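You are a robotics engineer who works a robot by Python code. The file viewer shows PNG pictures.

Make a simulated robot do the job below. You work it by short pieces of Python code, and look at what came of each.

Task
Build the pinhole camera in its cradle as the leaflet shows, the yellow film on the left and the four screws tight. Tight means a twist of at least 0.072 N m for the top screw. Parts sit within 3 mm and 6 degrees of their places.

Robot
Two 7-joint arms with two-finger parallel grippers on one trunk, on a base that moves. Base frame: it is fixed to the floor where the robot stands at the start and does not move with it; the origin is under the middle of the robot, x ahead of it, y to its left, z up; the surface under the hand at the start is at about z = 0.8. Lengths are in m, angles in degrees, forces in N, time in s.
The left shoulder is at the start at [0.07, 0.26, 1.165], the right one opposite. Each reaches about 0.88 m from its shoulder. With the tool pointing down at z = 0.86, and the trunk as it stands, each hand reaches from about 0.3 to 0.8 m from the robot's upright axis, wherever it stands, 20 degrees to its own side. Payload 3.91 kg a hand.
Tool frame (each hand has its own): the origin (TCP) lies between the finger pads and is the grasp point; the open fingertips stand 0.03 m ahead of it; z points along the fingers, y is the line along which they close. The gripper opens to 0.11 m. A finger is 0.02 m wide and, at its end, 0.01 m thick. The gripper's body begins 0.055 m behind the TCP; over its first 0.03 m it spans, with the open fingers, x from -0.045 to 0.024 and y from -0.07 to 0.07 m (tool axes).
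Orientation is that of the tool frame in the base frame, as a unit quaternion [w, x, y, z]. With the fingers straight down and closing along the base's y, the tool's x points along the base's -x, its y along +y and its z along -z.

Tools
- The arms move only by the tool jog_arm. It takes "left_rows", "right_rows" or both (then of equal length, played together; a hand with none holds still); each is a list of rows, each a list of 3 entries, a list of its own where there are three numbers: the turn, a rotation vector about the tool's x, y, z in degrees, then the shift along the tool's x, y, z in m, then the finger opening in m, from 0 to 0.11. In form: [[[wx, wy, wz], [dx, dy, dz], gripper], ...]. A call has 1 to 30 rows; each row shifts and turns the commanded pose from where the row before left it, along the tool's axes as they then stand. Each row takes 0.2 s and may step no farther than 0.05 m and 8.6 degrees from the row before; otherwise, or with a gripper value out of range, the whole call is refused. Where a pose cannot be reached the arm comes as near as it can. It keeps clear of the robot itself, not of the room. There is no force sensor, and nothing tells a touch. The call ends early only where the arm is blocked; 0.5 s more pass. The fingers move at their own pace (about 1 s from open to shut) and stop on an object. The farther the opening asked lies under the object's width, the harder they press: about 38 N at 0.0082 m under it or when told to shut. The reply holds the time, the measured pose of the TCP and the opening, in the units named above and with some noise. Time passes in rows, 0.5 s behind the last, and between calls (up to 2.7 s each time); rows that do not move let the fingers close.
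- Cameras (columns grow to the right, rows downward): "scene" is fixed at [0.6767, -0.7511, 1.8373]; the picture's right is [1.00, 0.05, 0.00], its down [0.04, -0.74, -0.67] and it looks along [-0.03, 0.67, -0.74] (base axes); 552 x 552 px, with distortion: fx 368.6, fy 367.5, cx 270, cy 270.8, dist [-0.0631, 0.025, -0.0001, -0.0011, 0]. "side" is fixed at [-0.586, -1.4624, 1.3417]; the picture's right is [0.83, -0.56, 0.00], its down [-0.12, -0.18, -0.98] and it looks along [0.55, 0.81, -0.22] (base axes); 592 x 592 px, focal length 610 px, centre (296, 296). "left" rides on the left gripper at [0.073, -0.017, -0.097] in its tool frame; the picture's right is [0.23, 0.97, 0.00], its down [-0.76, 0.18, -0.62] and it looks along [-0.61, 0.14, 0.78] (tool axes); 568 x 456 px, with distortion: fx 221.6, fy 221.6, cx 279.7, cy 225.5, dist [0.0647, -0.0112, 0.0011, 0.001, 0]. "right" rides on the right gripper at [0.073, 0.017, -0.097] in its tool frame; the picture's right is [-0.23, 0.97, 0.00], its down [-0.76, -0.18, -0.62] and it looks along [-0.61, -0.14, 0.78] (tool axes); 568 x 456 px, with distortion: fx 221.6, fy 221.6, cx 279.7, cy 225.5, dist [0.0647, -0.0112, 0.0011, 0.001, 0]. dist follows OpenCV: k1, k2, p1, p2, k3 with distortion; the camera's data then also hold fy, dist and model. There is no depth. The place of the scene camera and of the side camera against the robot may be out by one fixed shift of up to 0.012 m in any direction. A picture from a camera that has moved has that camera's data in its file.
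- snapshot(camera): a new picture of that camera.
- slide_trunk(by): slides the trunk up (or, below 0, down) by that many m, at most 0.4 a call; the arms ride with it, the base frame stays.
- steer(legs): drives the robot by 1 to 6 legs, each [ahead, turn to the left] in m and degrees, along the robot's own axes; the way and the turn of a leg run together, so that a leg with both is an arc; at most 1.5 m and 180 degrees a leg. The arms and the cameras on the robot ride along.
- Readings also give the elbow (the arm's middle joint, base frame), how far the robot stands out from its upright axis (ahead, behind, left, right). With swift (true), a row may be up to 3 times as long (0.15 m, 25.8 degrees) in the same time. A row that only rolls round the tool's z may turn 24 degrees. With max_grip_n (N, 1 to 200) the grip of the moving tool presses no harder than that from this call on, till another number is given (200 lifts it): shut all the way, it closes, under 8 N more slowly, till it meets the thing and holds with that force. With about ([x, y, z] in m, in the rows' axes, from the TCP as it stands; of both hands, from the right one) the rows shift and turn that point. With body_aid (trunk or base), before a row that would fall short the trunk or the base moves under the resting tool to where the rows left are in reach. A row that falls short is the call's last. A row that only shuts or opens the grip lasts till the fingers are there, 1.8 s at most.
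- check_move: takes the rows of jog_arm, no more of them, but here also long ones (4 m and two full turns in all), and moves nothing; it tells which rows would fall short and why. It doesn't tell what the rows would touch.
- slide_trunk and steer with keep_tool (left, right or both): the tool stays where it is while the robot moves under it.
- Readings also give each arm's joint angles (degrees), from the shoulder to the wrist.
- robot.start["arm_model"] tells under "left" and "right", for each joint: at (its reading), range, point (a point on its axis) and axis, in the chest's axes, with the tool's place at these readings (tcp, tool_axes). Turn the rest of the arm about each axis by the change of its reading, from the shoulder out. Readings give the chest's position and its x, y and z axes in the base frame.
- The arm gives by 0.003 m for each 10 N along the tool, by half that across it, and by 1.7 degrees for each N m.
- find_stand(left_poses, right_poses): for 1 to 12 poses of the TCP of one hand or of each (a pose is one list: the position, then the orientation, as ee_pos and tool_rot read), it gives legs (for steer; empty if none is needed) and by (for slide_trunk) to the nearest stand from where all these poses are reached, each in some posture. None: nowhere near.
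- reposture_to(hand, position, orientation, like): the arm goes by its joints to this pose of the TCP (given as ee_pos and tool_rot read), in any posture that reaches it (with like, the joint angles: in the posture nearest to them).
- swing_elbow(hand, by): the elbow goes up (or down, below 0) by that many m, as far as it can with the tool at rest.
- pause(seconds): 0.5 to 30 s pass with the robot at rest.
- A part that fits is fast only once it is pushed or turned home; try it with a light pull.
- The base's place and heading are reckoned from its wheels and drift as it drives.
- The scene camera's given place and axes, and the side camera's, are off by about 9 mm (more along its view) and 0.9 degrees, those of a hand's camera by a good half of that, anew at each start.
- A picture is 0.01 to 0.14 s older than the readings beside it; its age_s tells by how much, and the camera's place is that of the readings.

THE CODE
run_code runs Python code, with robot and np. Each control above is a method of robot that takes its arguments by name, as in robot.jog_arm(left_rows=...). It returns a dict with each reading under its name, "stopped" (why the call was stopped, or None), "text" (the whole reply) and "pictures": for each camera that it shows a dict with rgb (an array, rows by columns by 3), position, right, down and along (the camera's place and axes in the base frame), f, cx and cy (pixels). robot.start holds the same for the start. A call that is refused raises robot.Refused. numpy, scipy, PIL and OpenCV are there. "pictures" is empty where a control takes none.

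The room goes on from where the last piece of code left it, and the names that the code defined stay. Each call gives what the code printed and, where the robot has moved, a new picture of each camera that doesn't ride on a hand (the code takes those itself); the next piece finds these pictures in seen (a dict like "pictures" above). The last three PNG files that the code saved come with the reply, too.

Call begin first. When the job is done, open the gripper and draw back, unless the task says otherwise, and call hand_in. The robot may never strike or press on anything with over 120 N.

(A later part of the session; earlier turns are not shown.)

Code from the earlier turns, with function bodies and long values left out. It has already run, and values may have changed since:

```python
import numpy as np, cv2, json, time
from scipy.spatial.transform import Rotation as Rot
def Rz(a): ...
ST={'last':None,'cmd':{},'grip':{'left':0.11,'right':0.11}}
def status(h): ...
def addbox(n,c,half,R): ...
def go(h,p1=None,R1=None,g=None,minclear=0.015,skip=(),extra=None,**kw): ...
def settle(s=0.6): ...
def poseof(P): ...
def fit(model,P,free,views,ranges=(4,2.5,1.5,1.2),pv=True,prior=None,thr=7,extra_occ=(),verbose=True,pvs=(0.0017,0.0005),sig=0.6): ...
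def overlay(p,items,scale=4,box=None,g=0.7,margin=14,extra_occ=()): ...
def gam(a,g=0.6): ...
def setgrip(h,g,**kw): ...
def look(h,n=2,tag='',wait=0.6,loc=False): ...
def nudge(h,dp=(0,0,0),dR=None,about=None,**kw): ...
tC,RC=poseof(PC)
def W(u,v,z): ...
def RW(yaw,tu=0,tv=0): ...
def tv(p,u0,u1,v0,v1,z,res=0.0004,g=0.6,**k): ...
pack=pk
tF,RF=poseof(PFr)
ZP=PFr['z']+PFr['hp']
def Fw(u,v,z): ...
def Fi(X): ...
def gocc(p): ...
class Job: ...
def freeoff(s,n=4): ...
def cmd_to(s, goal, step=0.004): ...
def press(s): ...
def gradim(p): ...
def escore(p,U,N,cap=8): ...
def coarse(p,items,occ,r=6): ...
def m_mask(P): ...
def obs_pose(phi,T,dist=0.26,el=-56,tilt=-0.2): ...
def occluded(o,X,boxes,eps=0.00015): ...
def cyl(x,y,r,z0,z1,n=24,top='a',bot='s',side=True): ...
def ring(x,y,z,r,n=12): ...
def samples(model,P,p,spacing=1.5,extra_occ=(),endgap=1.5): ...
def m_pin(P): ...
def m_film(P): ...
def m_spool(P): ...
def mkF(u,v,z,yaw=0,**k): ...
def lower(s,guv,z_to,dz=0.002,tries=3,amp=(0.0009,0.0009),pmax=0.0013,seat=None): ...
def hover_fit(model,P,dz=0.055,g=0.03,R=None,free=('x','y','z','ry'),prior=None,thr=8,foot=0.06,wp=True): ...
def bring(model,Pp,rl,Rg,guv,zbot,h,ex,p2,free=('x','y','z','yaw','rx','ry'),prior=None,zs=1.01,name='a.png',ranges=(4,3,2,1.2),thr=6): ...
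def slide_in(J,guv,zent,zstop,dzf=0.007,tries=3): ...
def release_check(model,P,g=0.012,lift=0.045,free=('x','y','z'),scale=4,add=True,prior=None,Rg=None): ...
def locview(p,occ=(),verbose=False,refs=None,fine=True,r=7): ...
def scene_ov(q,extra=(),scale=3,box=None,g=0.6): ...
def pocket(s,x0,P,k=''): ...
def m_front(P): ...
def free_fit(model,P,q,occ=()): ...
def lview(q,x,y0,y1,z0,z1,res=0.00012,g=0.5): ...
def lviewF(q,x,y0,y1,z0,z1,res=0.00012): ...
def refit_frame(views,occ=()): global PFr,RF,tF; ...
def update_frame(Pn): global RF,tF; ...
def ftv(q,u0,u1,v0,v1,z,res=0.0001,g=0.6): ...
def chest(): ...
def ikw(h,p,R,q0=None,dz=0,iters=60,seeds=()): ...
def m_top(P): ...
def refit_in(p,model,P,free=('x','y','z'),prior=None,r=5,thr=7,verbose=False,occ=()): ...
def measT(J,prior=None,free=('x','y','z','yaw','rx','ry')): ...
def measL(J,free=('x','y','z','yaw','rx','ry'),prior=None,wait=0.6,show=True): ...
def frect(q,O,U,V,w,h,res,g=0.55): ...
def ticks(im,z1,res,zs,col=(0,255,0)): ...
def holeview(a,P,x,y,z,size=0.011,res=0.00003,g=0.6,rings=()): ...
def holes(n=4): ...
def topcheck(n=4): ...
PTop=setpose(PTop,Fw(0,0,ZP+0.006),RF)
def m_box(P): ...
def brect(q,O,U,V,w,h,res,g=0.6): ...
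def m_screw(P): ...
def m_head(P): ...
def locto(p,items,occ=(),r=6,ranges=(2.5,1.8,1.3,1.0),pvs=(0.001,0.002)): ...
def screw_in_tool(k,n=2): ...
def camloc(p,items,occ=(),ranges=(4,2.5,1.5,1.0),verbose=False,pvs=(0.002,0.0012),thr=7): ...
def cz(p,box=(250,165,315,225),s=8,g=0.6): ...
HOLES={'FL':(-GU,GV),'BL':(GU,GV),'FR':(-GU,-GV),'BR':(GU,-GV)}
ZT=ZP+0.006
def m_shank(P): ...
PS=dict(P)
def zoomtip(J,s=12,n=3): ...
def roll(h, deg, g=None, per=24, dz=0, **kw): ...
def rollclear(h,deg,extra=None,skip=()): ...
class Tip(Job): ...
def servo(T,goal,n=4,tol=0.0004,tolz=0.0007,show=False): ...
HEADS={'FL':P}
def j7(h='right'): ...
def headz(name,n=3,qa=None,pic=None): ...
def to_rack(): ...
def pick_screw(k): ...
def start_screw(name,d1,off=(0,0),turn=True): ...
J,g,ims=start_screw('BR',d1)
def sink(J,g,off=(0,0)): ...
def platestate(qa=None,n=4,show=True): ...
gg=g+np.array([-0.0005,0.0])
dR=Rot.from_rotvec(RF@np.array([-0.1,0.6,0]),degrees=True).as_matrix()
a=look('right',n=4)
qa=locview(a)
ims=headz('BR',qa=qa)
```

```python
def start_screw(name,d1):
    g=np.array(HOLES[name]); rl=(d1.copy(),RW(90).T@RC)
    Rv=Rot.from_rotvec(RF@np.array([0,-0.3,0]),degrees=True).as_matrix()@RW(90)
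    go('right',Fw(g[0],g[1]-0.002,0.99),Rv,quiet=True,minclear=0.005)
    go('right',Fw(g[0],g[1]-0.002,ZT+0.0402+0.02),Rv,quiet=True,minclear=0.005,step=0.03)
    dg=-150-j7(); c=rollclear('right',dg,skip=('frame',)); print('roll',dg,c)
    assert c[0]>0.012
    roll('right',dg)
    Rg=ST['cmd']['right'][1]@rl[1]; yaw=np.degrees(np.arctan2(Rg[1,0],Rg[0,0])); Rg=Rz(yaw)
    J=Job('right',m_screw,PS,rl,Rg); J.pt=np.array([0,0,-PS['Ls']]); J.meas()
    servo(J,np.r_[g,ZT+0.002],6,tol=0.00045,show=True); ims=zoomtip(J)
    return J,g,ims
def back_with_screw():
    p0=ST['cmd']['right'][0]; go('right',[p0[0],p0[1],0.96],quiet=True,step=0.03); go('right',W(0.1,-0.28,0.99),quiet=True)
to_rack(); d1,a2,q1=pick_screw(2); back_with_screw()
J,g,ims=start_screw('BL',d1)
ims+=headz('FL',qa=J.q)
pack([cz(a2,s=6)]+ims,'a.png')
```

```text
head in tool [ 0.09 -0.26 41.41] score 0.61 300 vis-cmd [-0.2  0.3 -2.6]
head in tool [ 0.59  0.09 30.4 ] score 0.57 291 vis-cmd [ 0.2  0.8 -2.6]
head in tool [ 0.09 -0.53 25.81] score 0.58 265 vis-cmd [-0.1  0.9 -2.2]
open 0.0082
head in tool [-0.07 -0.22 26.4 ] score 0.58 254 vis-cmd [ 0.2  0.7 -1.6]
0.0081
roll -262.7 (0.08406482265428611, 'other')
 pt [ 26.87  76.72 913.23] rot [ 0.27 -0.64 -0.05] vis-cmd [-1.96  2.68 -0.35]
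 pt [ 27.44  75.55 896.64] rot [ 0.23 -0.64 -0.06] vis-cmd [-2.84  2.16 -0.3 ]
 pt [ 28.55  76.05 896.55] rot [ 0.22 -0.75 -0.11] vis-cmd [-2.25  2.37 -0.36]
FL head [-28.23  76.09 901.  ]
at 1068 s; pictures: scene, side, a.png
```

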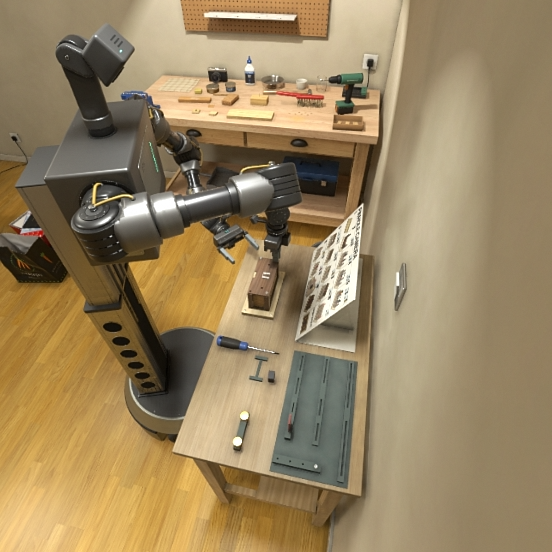

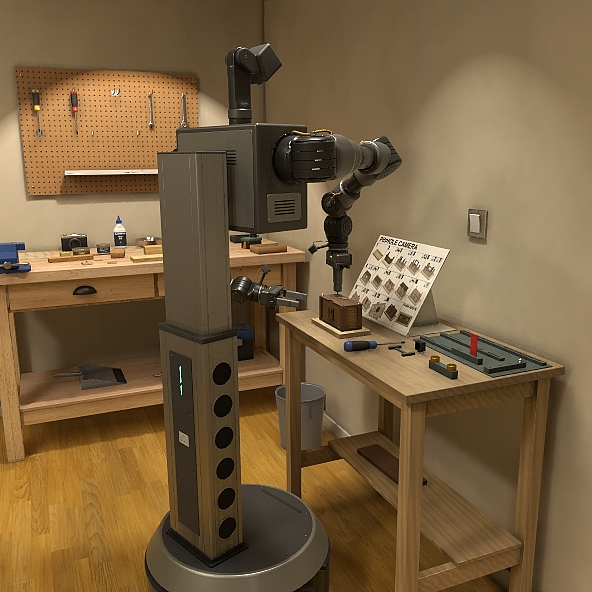

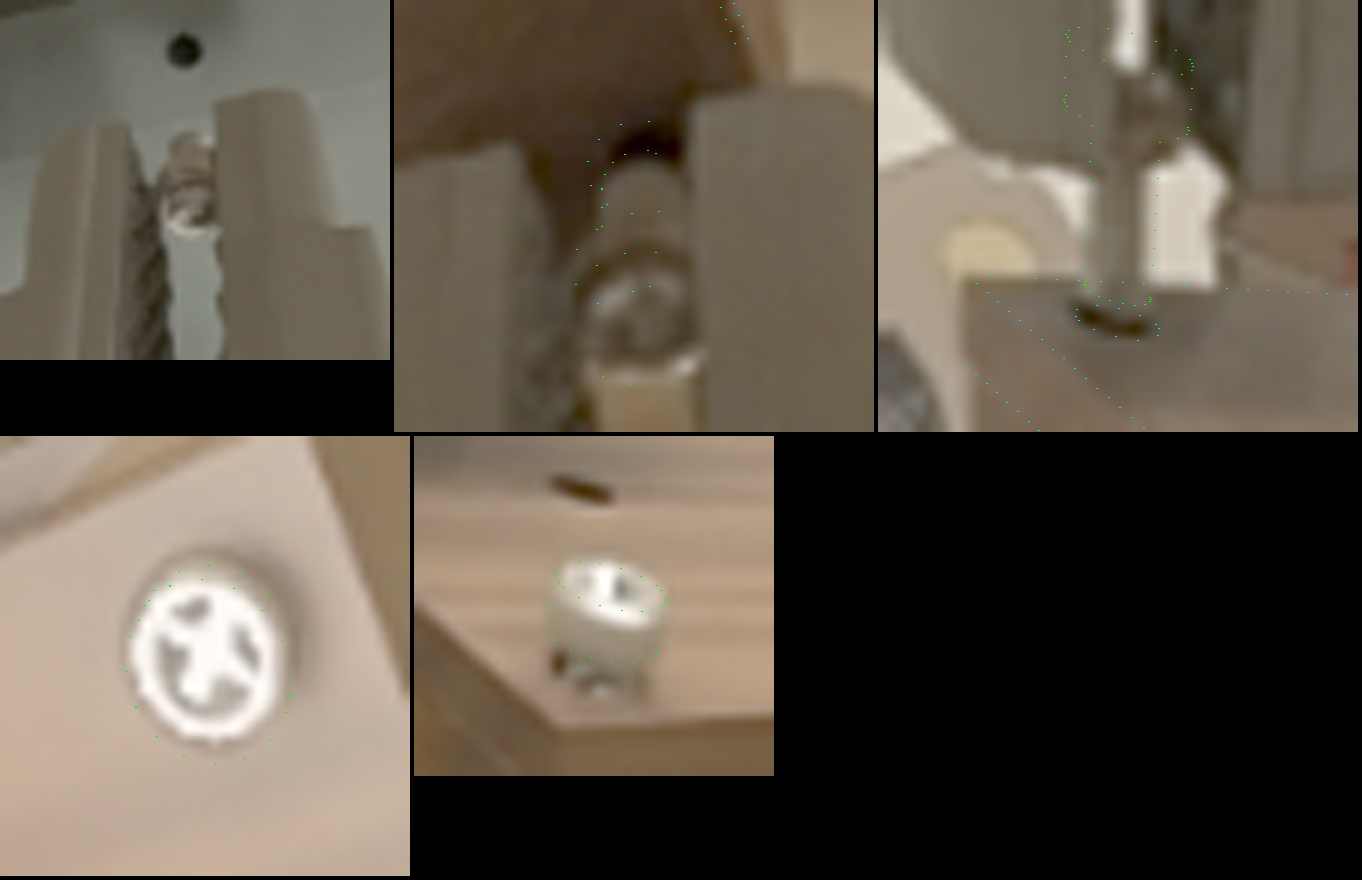

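```python
def find_mouth(J,gg,zok=0.8882):
    offs=[(0,0),(0.0004,0),(-0.0004,0),(0,0.0004),(0,-0.0004)]
    for o in offs:
        if J.e[2]<zok: return True
        nudge('right',(0,0,0.0035),step=0.002); J.meas(); J.hist=J.hist[-4:-2]+J.hist[-1:]
        freeoff(J,3); cmd_to(J,np.r_[gg+o,ZP+0.001]); J.meas(); freeoff(J,3); cmd_to(J,np.r_[gg+o,ZP-0.0019]); J.meas()
    return J.e[2]<zok
def first_turn(J,name):
    for k in range(3):
        roll('right',97); J.meas(); print('    press %.2f'%(press(J)*1000),j7(),ST['last']['right_opening'],round(J.q['score'],2))
    setgrip('right',0.018); settle(0.5)
    nudge('right',(0,0,0.012),step=0.006); roll('right',-200)
    g=HOLES[name]; HEADS[name]=mkF(g[0],g[1],0.902,r=0.00435,hh=0.0038,rs=0.0024,Ls=0.0148)
    return headz(name,n=4)
ok=sink(J,g,(0.0001,-0.0002)); print(ok)
if ok and find_mouth(J,g+[0.0001,-0.0002]): pack(first_turn(J,'BL'),'a.png')
else: pack(zoomtip(J),'a.png')
```

```text
pt [ 28.67  76.35 893.96] rot [ 0.22 -0.8  -0.15] vis-cmd [-2.08  2.71  0.04]
 pt [ 28.39  76.08 889.8 ] rot [ 0.02 -0.97 -0.11] vis-cmd [-2.44  2.8  -1.03]
 pt [ 28.55  75.93 888.55] rot [ 0.08 -0.98 -0.25] vis-cmd [-2.28  2.49  1.45]
press 0.0018654873131319916
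True
 pt [ 29.37  76.04 888.5 ] rot [ 0.11 -0.34 -0.12] vis-cmd [-1.    2.58 -2.09]
 pt [ 29.27  76.03 888.51] rot [ 0.12 -0.38 -0.12] vis-cmd [-1.03  2.82 -2.1 ]
 pt [ 28.53  75.95 888.59] rot [ 0.08 -0.8  -0.24] vis-cmd [-1.69  2.81  0.17]
 pt [ 29.13  76.03 888.59] rot [ 0.09 -0.24 -0.16] vis-cmd [-0.68  2.88 -3.33]
 pt [ 28.4   76.03 889.78] rot [ 0.02 -1.01 -0.14] vis-cmd [-1.88  2.94 -2.31]
 pt [ 27.61  76.01 888.59] rot [ 0.05 -1.08 -0.14] vis-cmd [-2.46  2.97 -0.67]
 pt [ 27.65  76.25 890.5 ] rot [ 0.03 -1.04 -0.14] vis-cmd [-2.39  3.22 -2.26]
 pt [ 27.71  76.19 890.45] rot [ 0.02 -1.   -0.16] vis-cmd [-1.94  3.3  -1.77]
 pt [ 27.9   75.72 888.62] rot [ 0.08 -1.07 -0.15] vis-cmd [-2.25  2.93 -0.18]
 pt [ 27.96  75.92 890.51] rot [ 0.02 -1.05 -0.1 ] vis-cmd [-2.18  3.17 -1.79]
 pt [ 28.01  76.06 889.38] rot [ 0.02 -1.04 -0.14] vis-cmd [-2.58  2.98 -2.14]
 pt [ 28.12  76.18 888.6 ] rot [ 0.15 -1.06 -0.13] vis-cmd [-2.55  2.94  0.02]
 pt [ 28.24  76.39 890.53] rot [ 0.03 -1.01 -0.14] vis-cmd [-2.4   3.23 -1.55]
 pt [ 27.8   75.74 889.43] rot [ 0.08 -1.05 -0.16] vis-cmd [-3.04  3.33 -1.98]
 pt [ 27.99  75.67 888.57] rot [ 0.13 -1.02 -0.15] vis-cmd [-3.09  3.31 -0.  ]
at 1086 s; pictures: scene, side, a.png
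```

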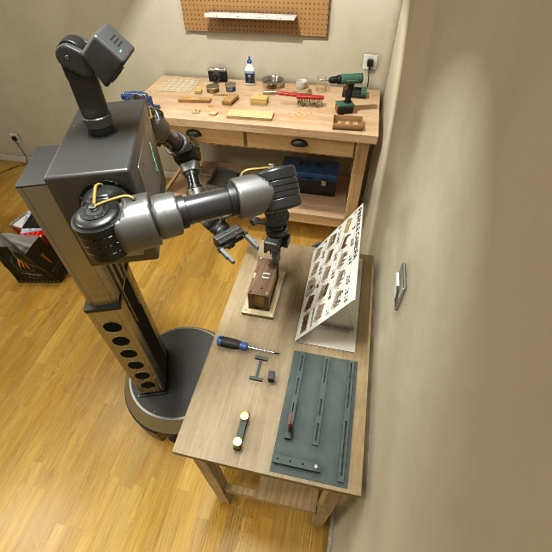

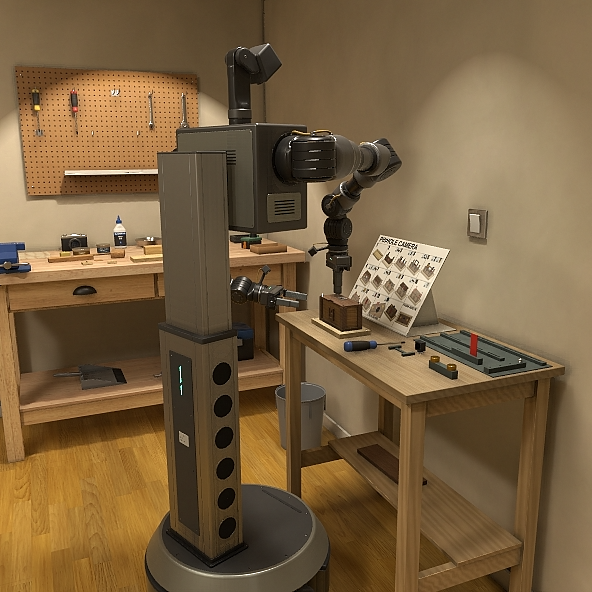

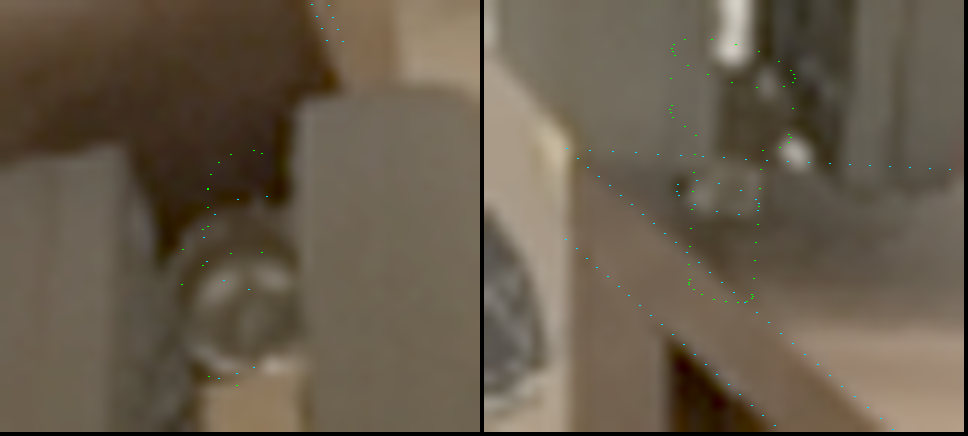

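```python
dR=Rot.from_rotvec(RF@np.array([0,0.7,0]),degrees=True).as_matrix()
nudge('right',(0,0,0),dR,about=Fw(*J.e)-J.off[0]); J.meas()
pack(first_turn(J,'BL'),'a.png')
```

```text
pt [ 27.92  75.68 888.54] rot [ 0.12 -0.54 -0.16] vis-cmd [-3.31  3.33 -0.03]
 pt [ 27.88  76.68 889.46] rot [ -0.19   0.   -96.56] vis-cmd [-2.57  4.25  0.89]
    press 2.78 -58.2 0.0081 0.64
 pt [ 28.23  76.43 888.57] rot [  0.28  -0.44 165.85] vis-cmd [-2.49  3.41 -0.01]
    press 1.88 38.7 0.0081 0.79
 pt [ 27.81  75.87 888.45] rot [ 0.16 -0.24 69.  ] vis-cmd [-3.32  3.22 -0.13]
    press 1.76 134.9 0.0081 0.63
BL head [ 28.16  76.52 902.1 ]
at 1098 s; pictures: scene, side, a.png
```

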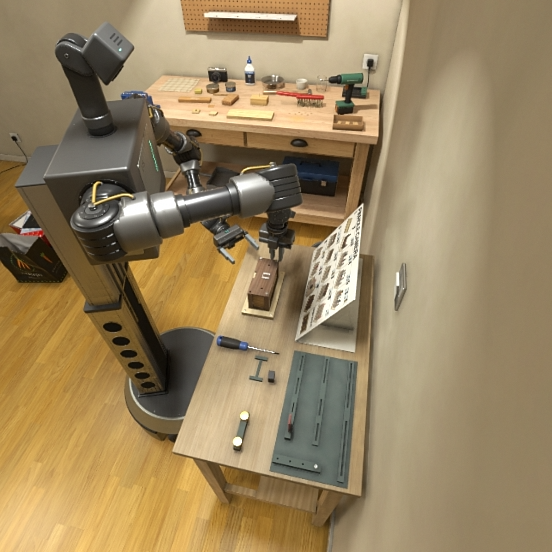

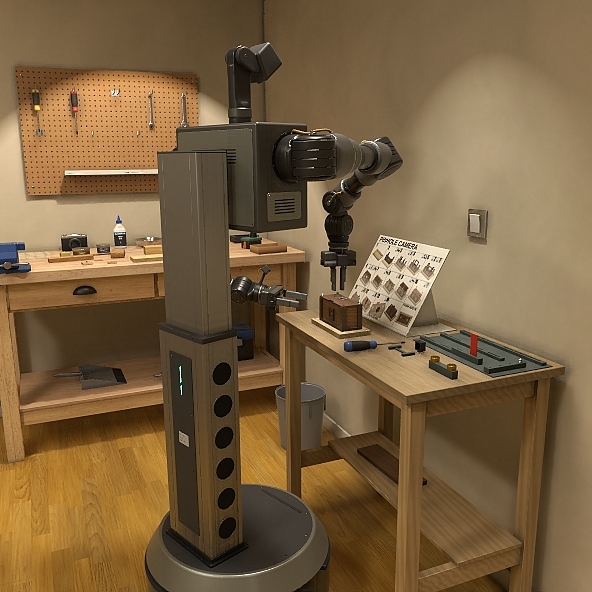

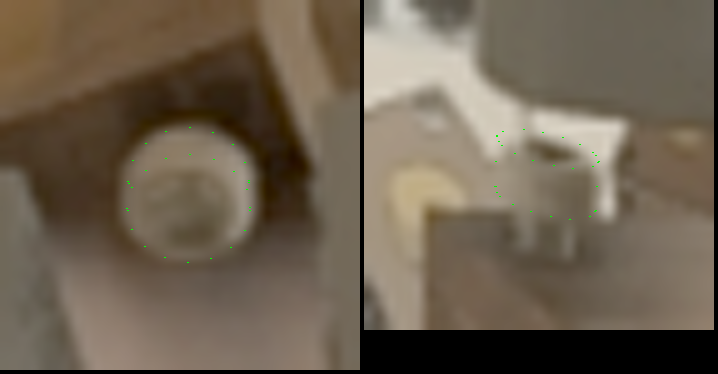

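```python
def start_screw(name,d1):
    g=np.array(HOLES[name]); rl=(d1.copy(),RW(90).T@RC); Rv=RW(90)
    go('right',Fw(g[0],g[1]-0.002,0.99),Rv,quiet=True,minclear=0.005)
    go('right',Fw(g[0],g[1]-0.002,ZT+0.0402+0.02),Rv,quiet=True,minclear=0.005,step=0.03)
    dg=-150-j7(); c=rollclear('right',dg,skip=('frame',)); print('roll',dg,c)
    assert c[0]>0.012
    roll('right',dg)
    Rg=ST['cmd']['right'][1]@rl[1]; yaw=np.degrees(np.arctan2(Rg[1,0],Rg[0,0])); Rg=Rz(yaw)
    J=Job('right',m_screw,PS,rl,Rg); J.pt=np.array([0,0,-PS['Ls']]); J.meas()
    servo(J,np.r_[g,ZT+0.002],6,tol=0.00045,show=True); ims=zoomtip(J)
    return J,g,ims
to_rack(); d1,a2,q1=pick_screw(3); back_with_screw()
J,g,ims=start_screw('FR',d1)
pack([cz(a2,s=6)]+ims+[overlay(J.q,[(m_top,PTop)],3)],'a.png')
```

```text
head in tool [ 0.79  0.23 40.32] score 0.59 321 vis-cmd [ 0.5  0.7 -3.7]
head in tool [ 0.45 -0.   30.84] score 0.58 319 vis-cmd [ 0.7  1.1 -3.2]
head in tool [-0.13 -0.6  25.67] score 0.59 304 vis-cmd [ 0.3  1.  -3. ]
open 0.0081
head in tool [-0.63  0.24 25.99] score 0.59 282 vis-cmd [ 1.1  0.4 -2.7]
0.0081
roll -279.2 (0.11278242952528128, 'cradle')
 pt [-29.23 -77.43 911.86] rot [-0.04 -0.48  0.1 ] vis-cmd [-1.9   0.84 -2.14]
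 pt [-28.91 -76.22 897.02] rot [-0.01 -0.48  0.01] vis-cmd [-2.5   0.71 -1.7 ]
 pt [-28.81 -76.   895.92] rot [-0.   -0.44  0.01] vis-cmd [-2.65  0.87 -2.58]
 pt [-28.77 -75.87 896.86] rot [-0.01 -0.49  0.02] vis-cmd [-2.82  1.05 -1.86]
 pt [-27.36 -76.44 896.71] rot [-0.02 -0.5   0.03] vis-cmd [-1.7   0.54 -1.92]
 pt [-28.55 -75.63 896.63] rot [-0.02 -0.49  0.02] vis-cmd [-2.61  1.3  -2.08]
 pt [-28.23 -76.42 896.51] rot [-0.04 -0.5   0.03] vis-cmd [-2.29  0.66 -2.03]
at 1131 s; pictures: scene, side, a.png
```

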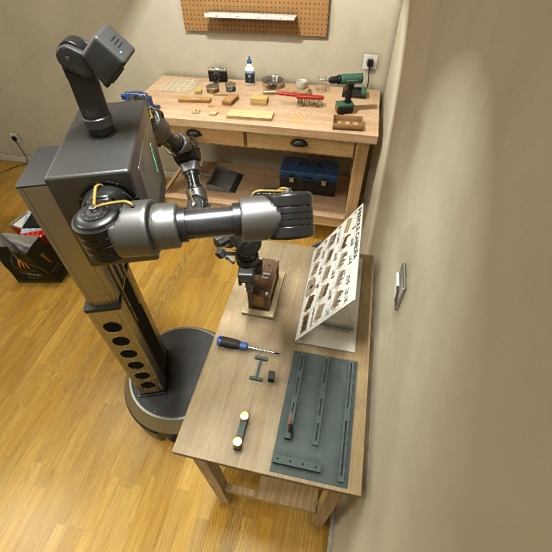

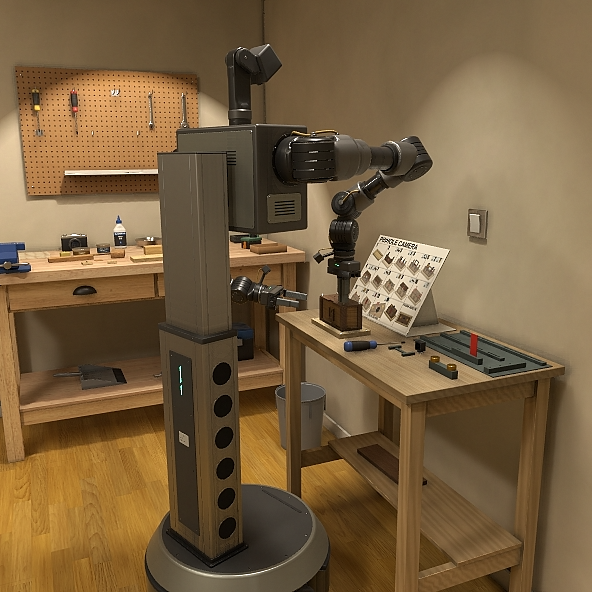

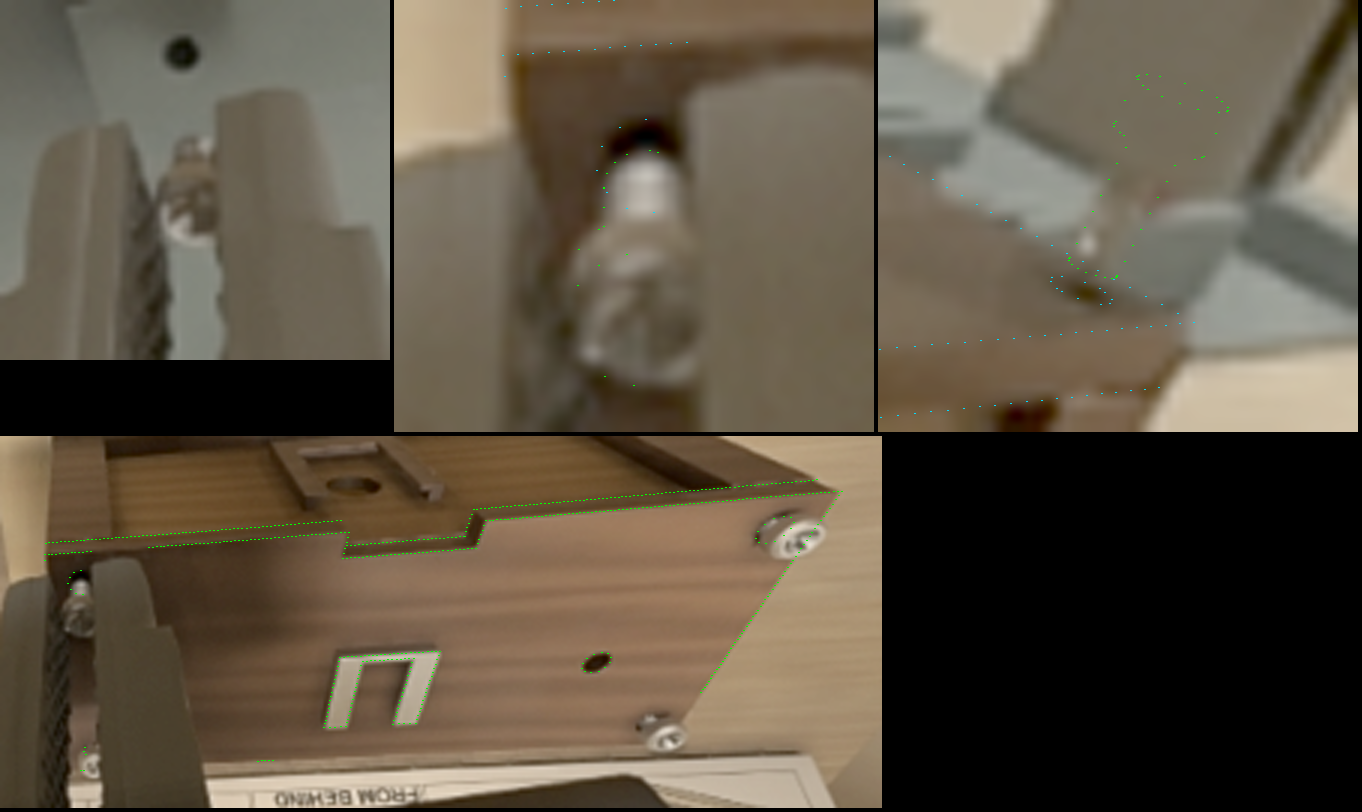

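```python
ok=sink(J,g,(-0.0002,-0.0001)); print(ok)
if ok and J.e[2]<ZP+0.0007: pack(first_turn(J,'FR'),'a.png')
else: pack(zoomtip(J),'a.png')
```

```text
pt [-28.03 -76.13 893.93] rot [-0.01 -0.47 -0.  ] vis-cmd [-1.83  0.82 -1.66]
 pt [-27.87 -76.08 890.2 ] rot [-0.02 -0.47  0.05] vis-cmd [-1.45  0.96 -2.3 ]
 pt [-27.87 -76.07 890.25] rot [-0.01 -0.47  0.05] vis-cmd [-1.39  1.07 -1.84]
 pt [-28.97 -76.39 887.42] rot [ 0.09 -0.66 -0.05] vis-cmd [-2.32  0.62 -1.22]
press 0.0007369312804203776
True
 pt [-29.48 -75.97 887.56] rot [  0.19  -0.18 -97.18] vis-cmd [-1.63  1.6  -1.07]
    press 0.89 -54.6 0.0081 0.86
 pt [-29.16 -76.44 887.84] rot [ -0.53  -0.15 165.92] vis-cmd [-1.04  0.14 -0.79]
    press 1.16 41.6 0.0081 0.65
 pt [-27.99 -75.68 886.29] rot [ 0.04  0.21 69.29] vis-cmd [-0.45  0.74 -2.34]
    press -0.38 138.7 0.0081 0.56
FR head [-29.11 -75.53 901.74]
at 1145 s; pictures: scene, side, a.png
```

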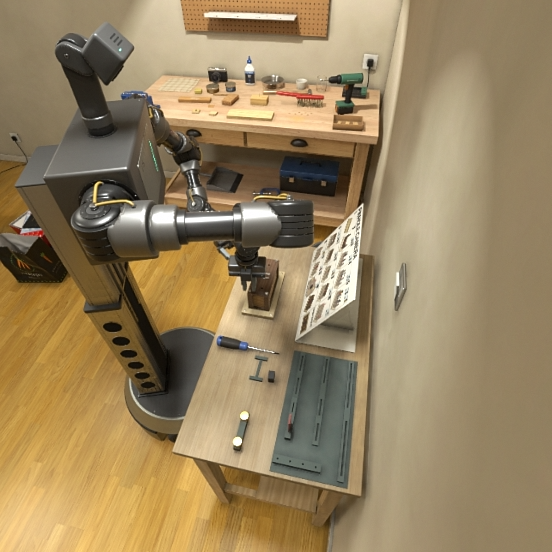

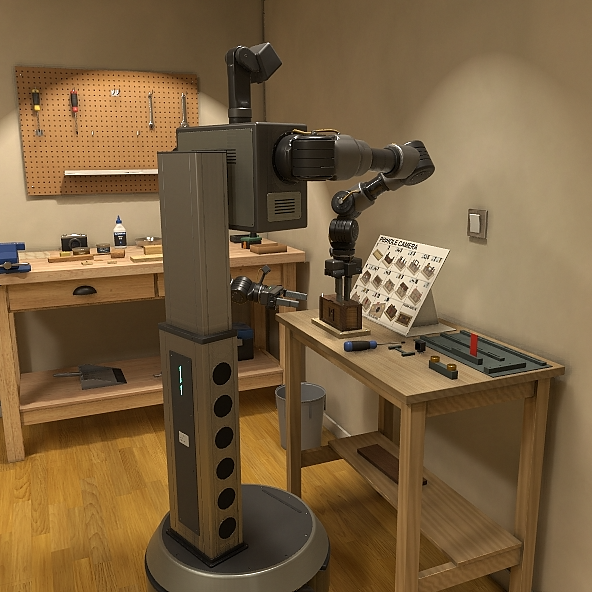

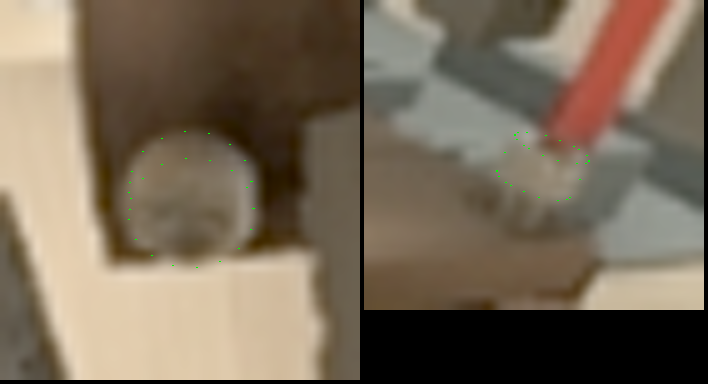

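```python
def headmeas(name,q,pic=False):
    b=look('left',n=3,wait=0); qb=locview(b,[gocc(q)]); H=HEADS[name]
    P,_=fit(m_head,H,['x','y','z'],[q,qb],pv=False,extra_occ=[gocc(q)],ranges=(1.5,1.2,1),thr=4,verbose=False,prior=dict(x=0.0004,y=0.0004))
    return P,[overlay(x,[(m_head,P)],8,margin=12,g=0.55) for x in (q,qb)]
def stroke(name,T,dz=0.0006,deg=295,force=15):
    H=HEADS[name]; e=Fi(poseof(H)[0]); zt=max(e[2]-0.0038,ZT+0.0013)
    if abs(-150-j7())>5: roll('right',-150-j7())
    T.hist=[]; T.meas(show=False)
    d=servo(T,np.r_[e[:2],zt],n=5,tol=0.00045,tolz=0.0006)
    o=setgrip('right',0.0,max_grip_n=force)
    nudge('right',(0,0,-0.0006),step=0.001)
    roll('right',deg); o2=ST['last']['right_opening']
    setgrip('right',0.018); H['z']-=dz
    print(name,'servo err',(d*1000).round(2),'open',o,o2,'J7',j7())
def inspect_head(name,T,lift=0.010):
    nudge('right',(0,0,lift),step=0.006); roll('right',-150-j7()); T.hist=[]; T.meas(show=False,n=4)
    P,ims=headmeas(name,T.q); HEADS[name]=P; print(name,'head',(Fi(poseof(P)[0])*1000).round(2)); return ims
T=Tip(); ims=inspect_head('FR',T,lift=0)
for k in range(2): stroke('FR',T)
ims+=inspect_head('FR',T)
for k in range(2): stroke('FR',T)
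ims+=inspect_head('FR',T)
pack(ims,'a.png',W=1200)
```

```text
FR head [-29.45 -75.89 901.41]
FR servo err [-0.35 -0.63 -0.52] open 0.008 0.0081 J7 141.8
FR servo err [-0.06  0.03 -0.02] open 0.0083 0.0083 J7 145.1
FR head [-29.51 -75.99 899.92]
FR servo err [-0.12  0.08 -0.45] open 0.0083 0.0083 J7 143.9
FR servo err [-0.03 -0.03 -0.26] open 0.0085 0.0085 J7 145.0
FR head [-29.5  -75.91 898.84]
at 1192 s; pictures: scene, side, a.png
```

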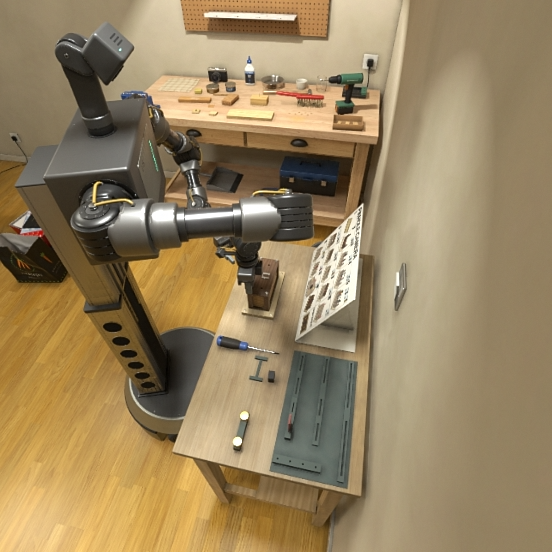

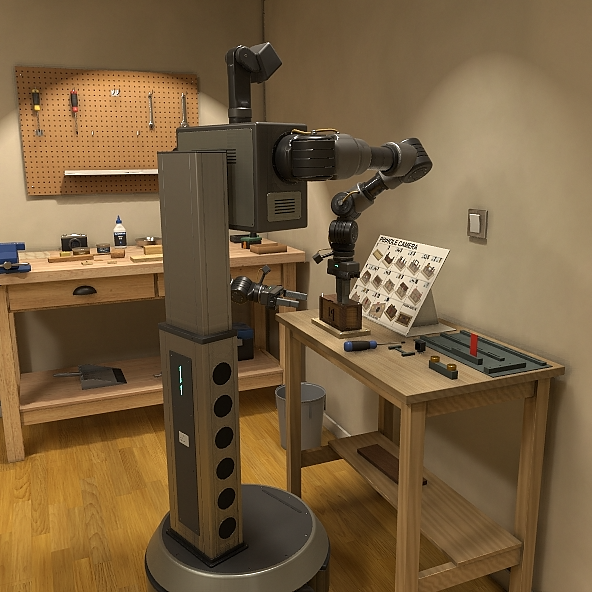

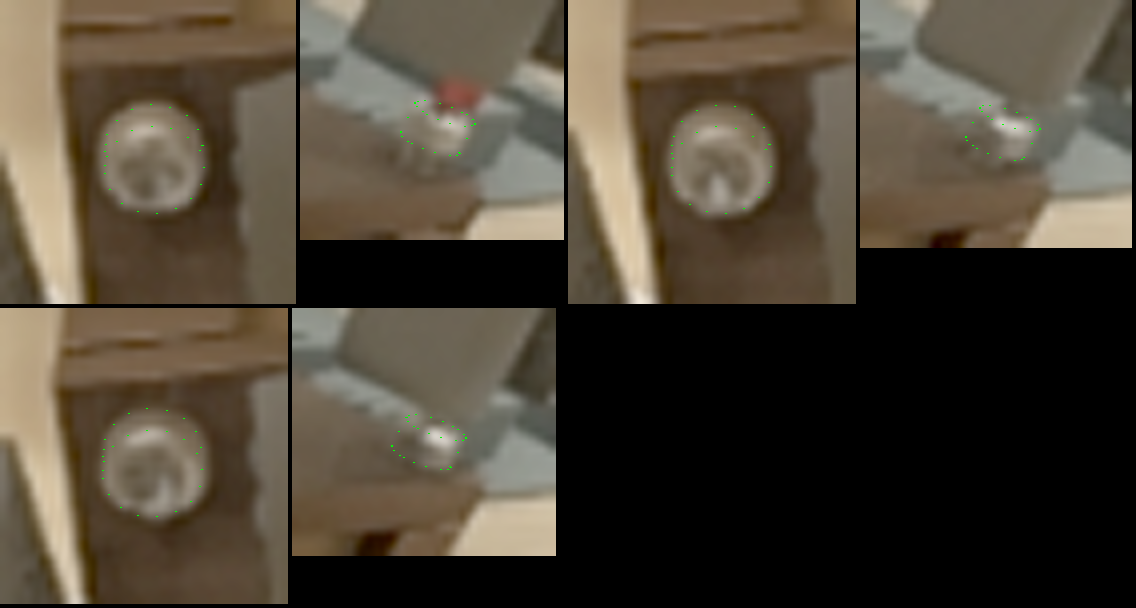

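```python
def goto_head(name,T):
    e=Fi(poseof(HEADS[name])[0]); p0=ST['cmd']['right'][0]
    if p0[2]<0.948: nudge('right',(0,0,0.948-p0[2]),step=0.01)
    off=T.off[0]
    go('right',Fw(e[0],e[1],0.9475)-off*[1,1,0],quiet=True,minclear=0.008,step=0.02)
    nudge('right',(0,0,-0.005)); return inspect_head(name,T,lift=0)
ims=goto_head('BR',T)
for k in range(2): stroke('BR',T,dz=0.00066)
ims+=inspect_head('BR',T)
for k in range(2): stroke('BR',T,dz=0.00066)
ims+=inspect_head('BR',T)
pack(ims,'a.png',W=1200)
```

```text
BR head [ 27.9  -76.33 901.51]
BR servo err [0.27 0.25 0.37] open 0.0083 0.0083 J7 140.1
BR servo err [-0.01  0.36  0.3 ] open 0.008 0.008 J7 144.1
BR head [ 27.87 -76.09 900.48]
BR servo err [ 0.1  -0.33 -0.31] open 0.0082 0.0082 J7 144.2
BR servo err [ 0.5  -0.09 -0.13] open 0.0085 0.0078 J7 145.5
BR head [ 27.92 -75.97 898.97]
at 1244 s; pictures: scene, side, a.png
```

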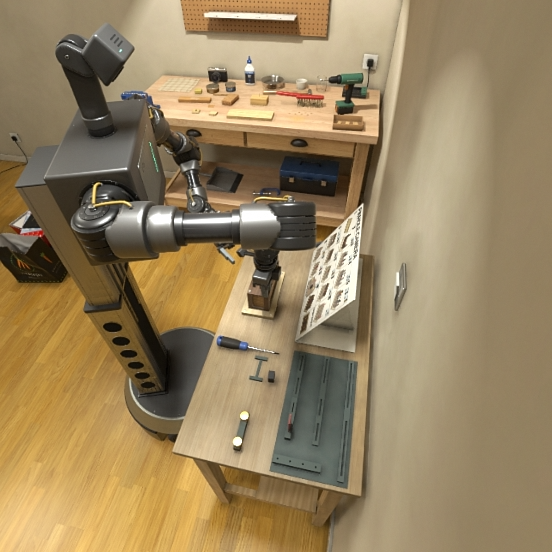

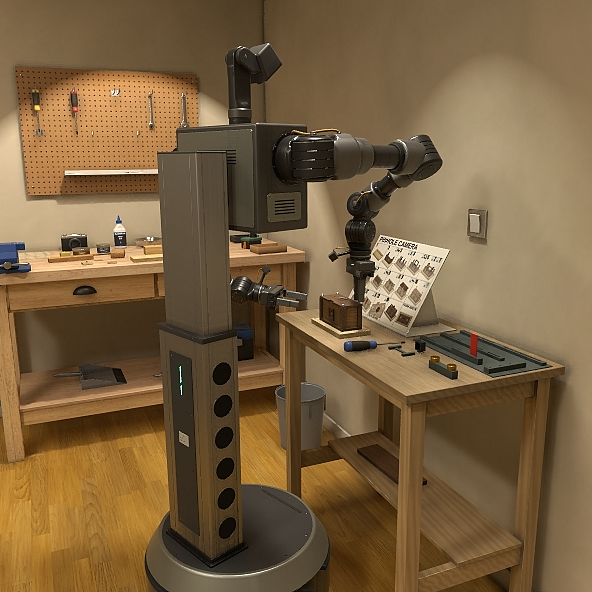

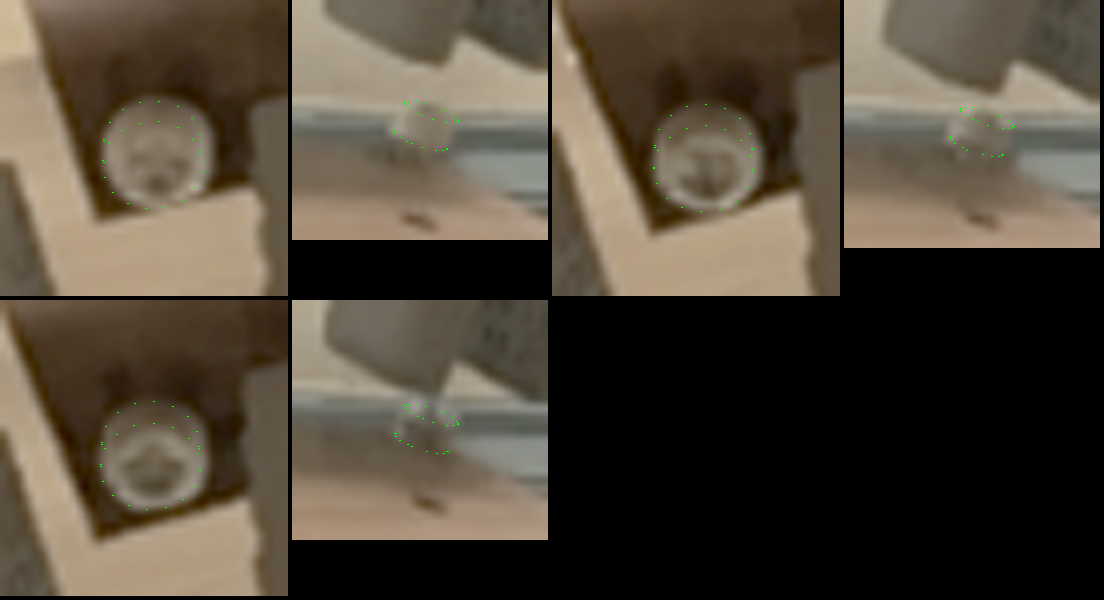

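```python
ims=goto_head('BL',T)
for k in range(2): stroke('BL',T,dz=0.00066)
ims+=inspect_head('BL',T)
for k in range(2): stroke('BL',T,dz=0.00066)
ims+=inspect_head('BL',T)
ims+=goto_head('FL',T)
for k in range(2): stroke('FL',T,dz=0.00066)
ims+=inspect_head('FL',T)
pack(ims,'a.png',W=1300)
```

```text
BL head [ 27.82  76.55 901.43]
BL servo err [-0.2  -0.08  0.12] open 0.008 0.008 J7 134.9
BL servo err [ 0.43 -0.12  0.18] open 0.0081 0.008 J7 144.5
BL head [ 27.5   76.58 900.17]
BL servo err [ 0.44 -0.04 -0.07] open 0.0083 0.0083 J7 134.9
BL servo err [-0.07  0.44  0.44] open 0.0084 0.008 J7 144.7
BL head [ 27.41  76.7  898.92]
FL head [-28.31  76.06 900.98]
FL servo err [-0.02  0.36  0.5 ] open 0.008 0.0079 J7 139.1
FL servo err [-0.44  0.05  0.49] open 0.0082 0.0081 J7 144.3
FL head [-28.48  76.22 899.08]
at 1319 s; pictures: scene, side, a.png
```

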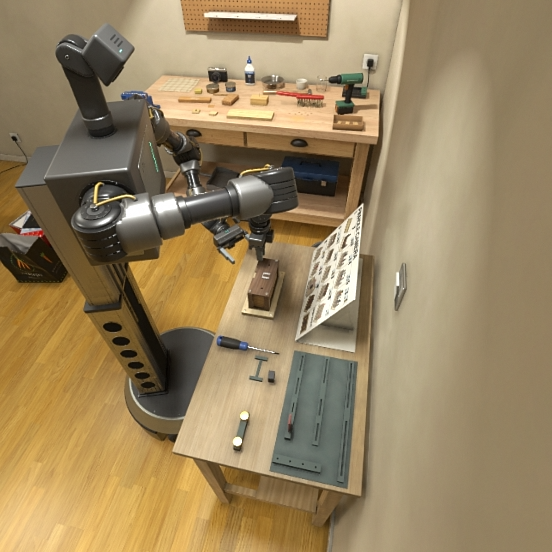

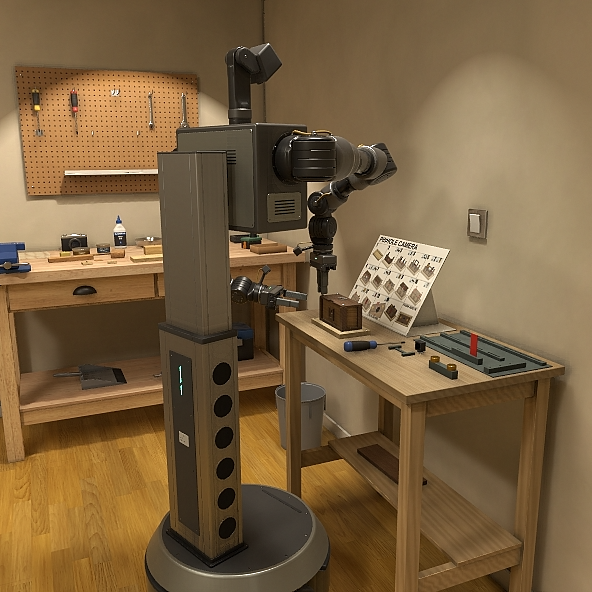

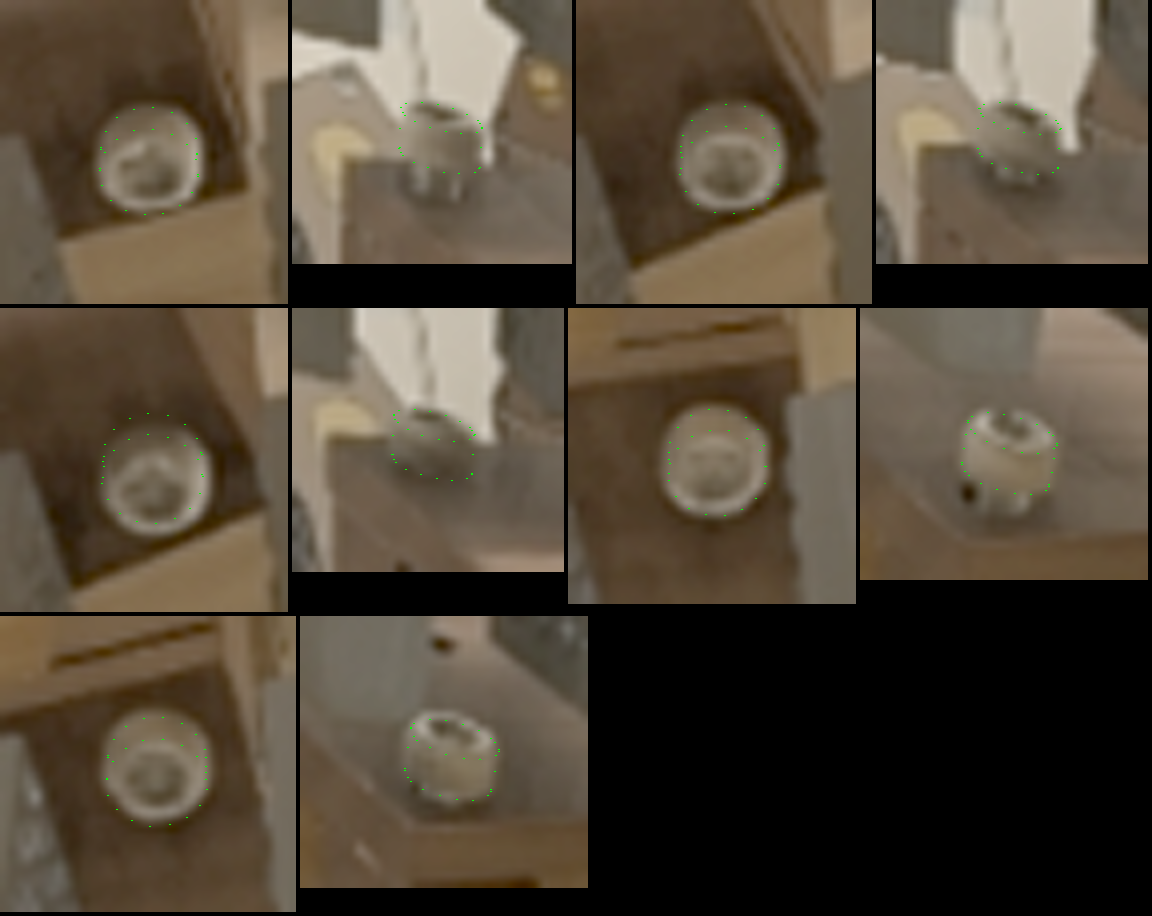

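```python
addbox('frame',Fw(0,0,0.85),(0.037,0.085,0.052),RF)
p0=ST['cmd']['right'][0]; nudge('right',(0,0,0.035),step=0.015)
go('right',Fw(0,-0.06,0.98),quiet=True,minclear=0.005)
roll('right',110-j7()); 
go('right',W(0.0,-0.22,0.95),RW(90),g=0.09,quiet=True); sd1=look('right',n=4); status('right')
go('right',W(0.04,-0.20,0.90),RW(90),quiet=True); sd2=look('right',n=4)
go('right',W(-0.045,-0.20,0.90),RW(90),quiet=True); sd3=look('right',n=4); status('right')
pack([gam(x['rgb'])[:300] for x in (sd1,sd2,sd3)]+[tv(sd1,-0.14,0.13,-0.34,-0.17,0.813,res=0.0003)],'a.png',W=1200)
pack([cv2.resize(gam(sd3['rgb'])[60:220,120:440],None,fx=4,fy=4,interpolation=cv2.INTER_CUBIC),cv2.resize(gam(sd2['rgb'])[60:220,150:470],None,fx=4,fy=4,interpolation=cv2.INTER_CUBIC)],'b.png')
```

```text
right t 1327.0 pos [ 0.5718 -0.1479  0.9491] err mm [ 3.3  2.1 -0.9] rot err [0.19 0.31 0.79] open 0.0905 J [86.3, 35.0, -122.0, 132.8, -65.3, -24.6, 112.6] stop None
right t 1330.7 pos [ 0.529  -0.1201  0.8991] err mm [ 1.2  2.3 -0.9] rot err [0.28 0.38 0.87] open 0.0905 J [76.8, 27.0, -123.8, 130.0, -64.8, -33.8, 118.3] stop None
at 1331 s; pictures: scene, side, a.png, b.png
```

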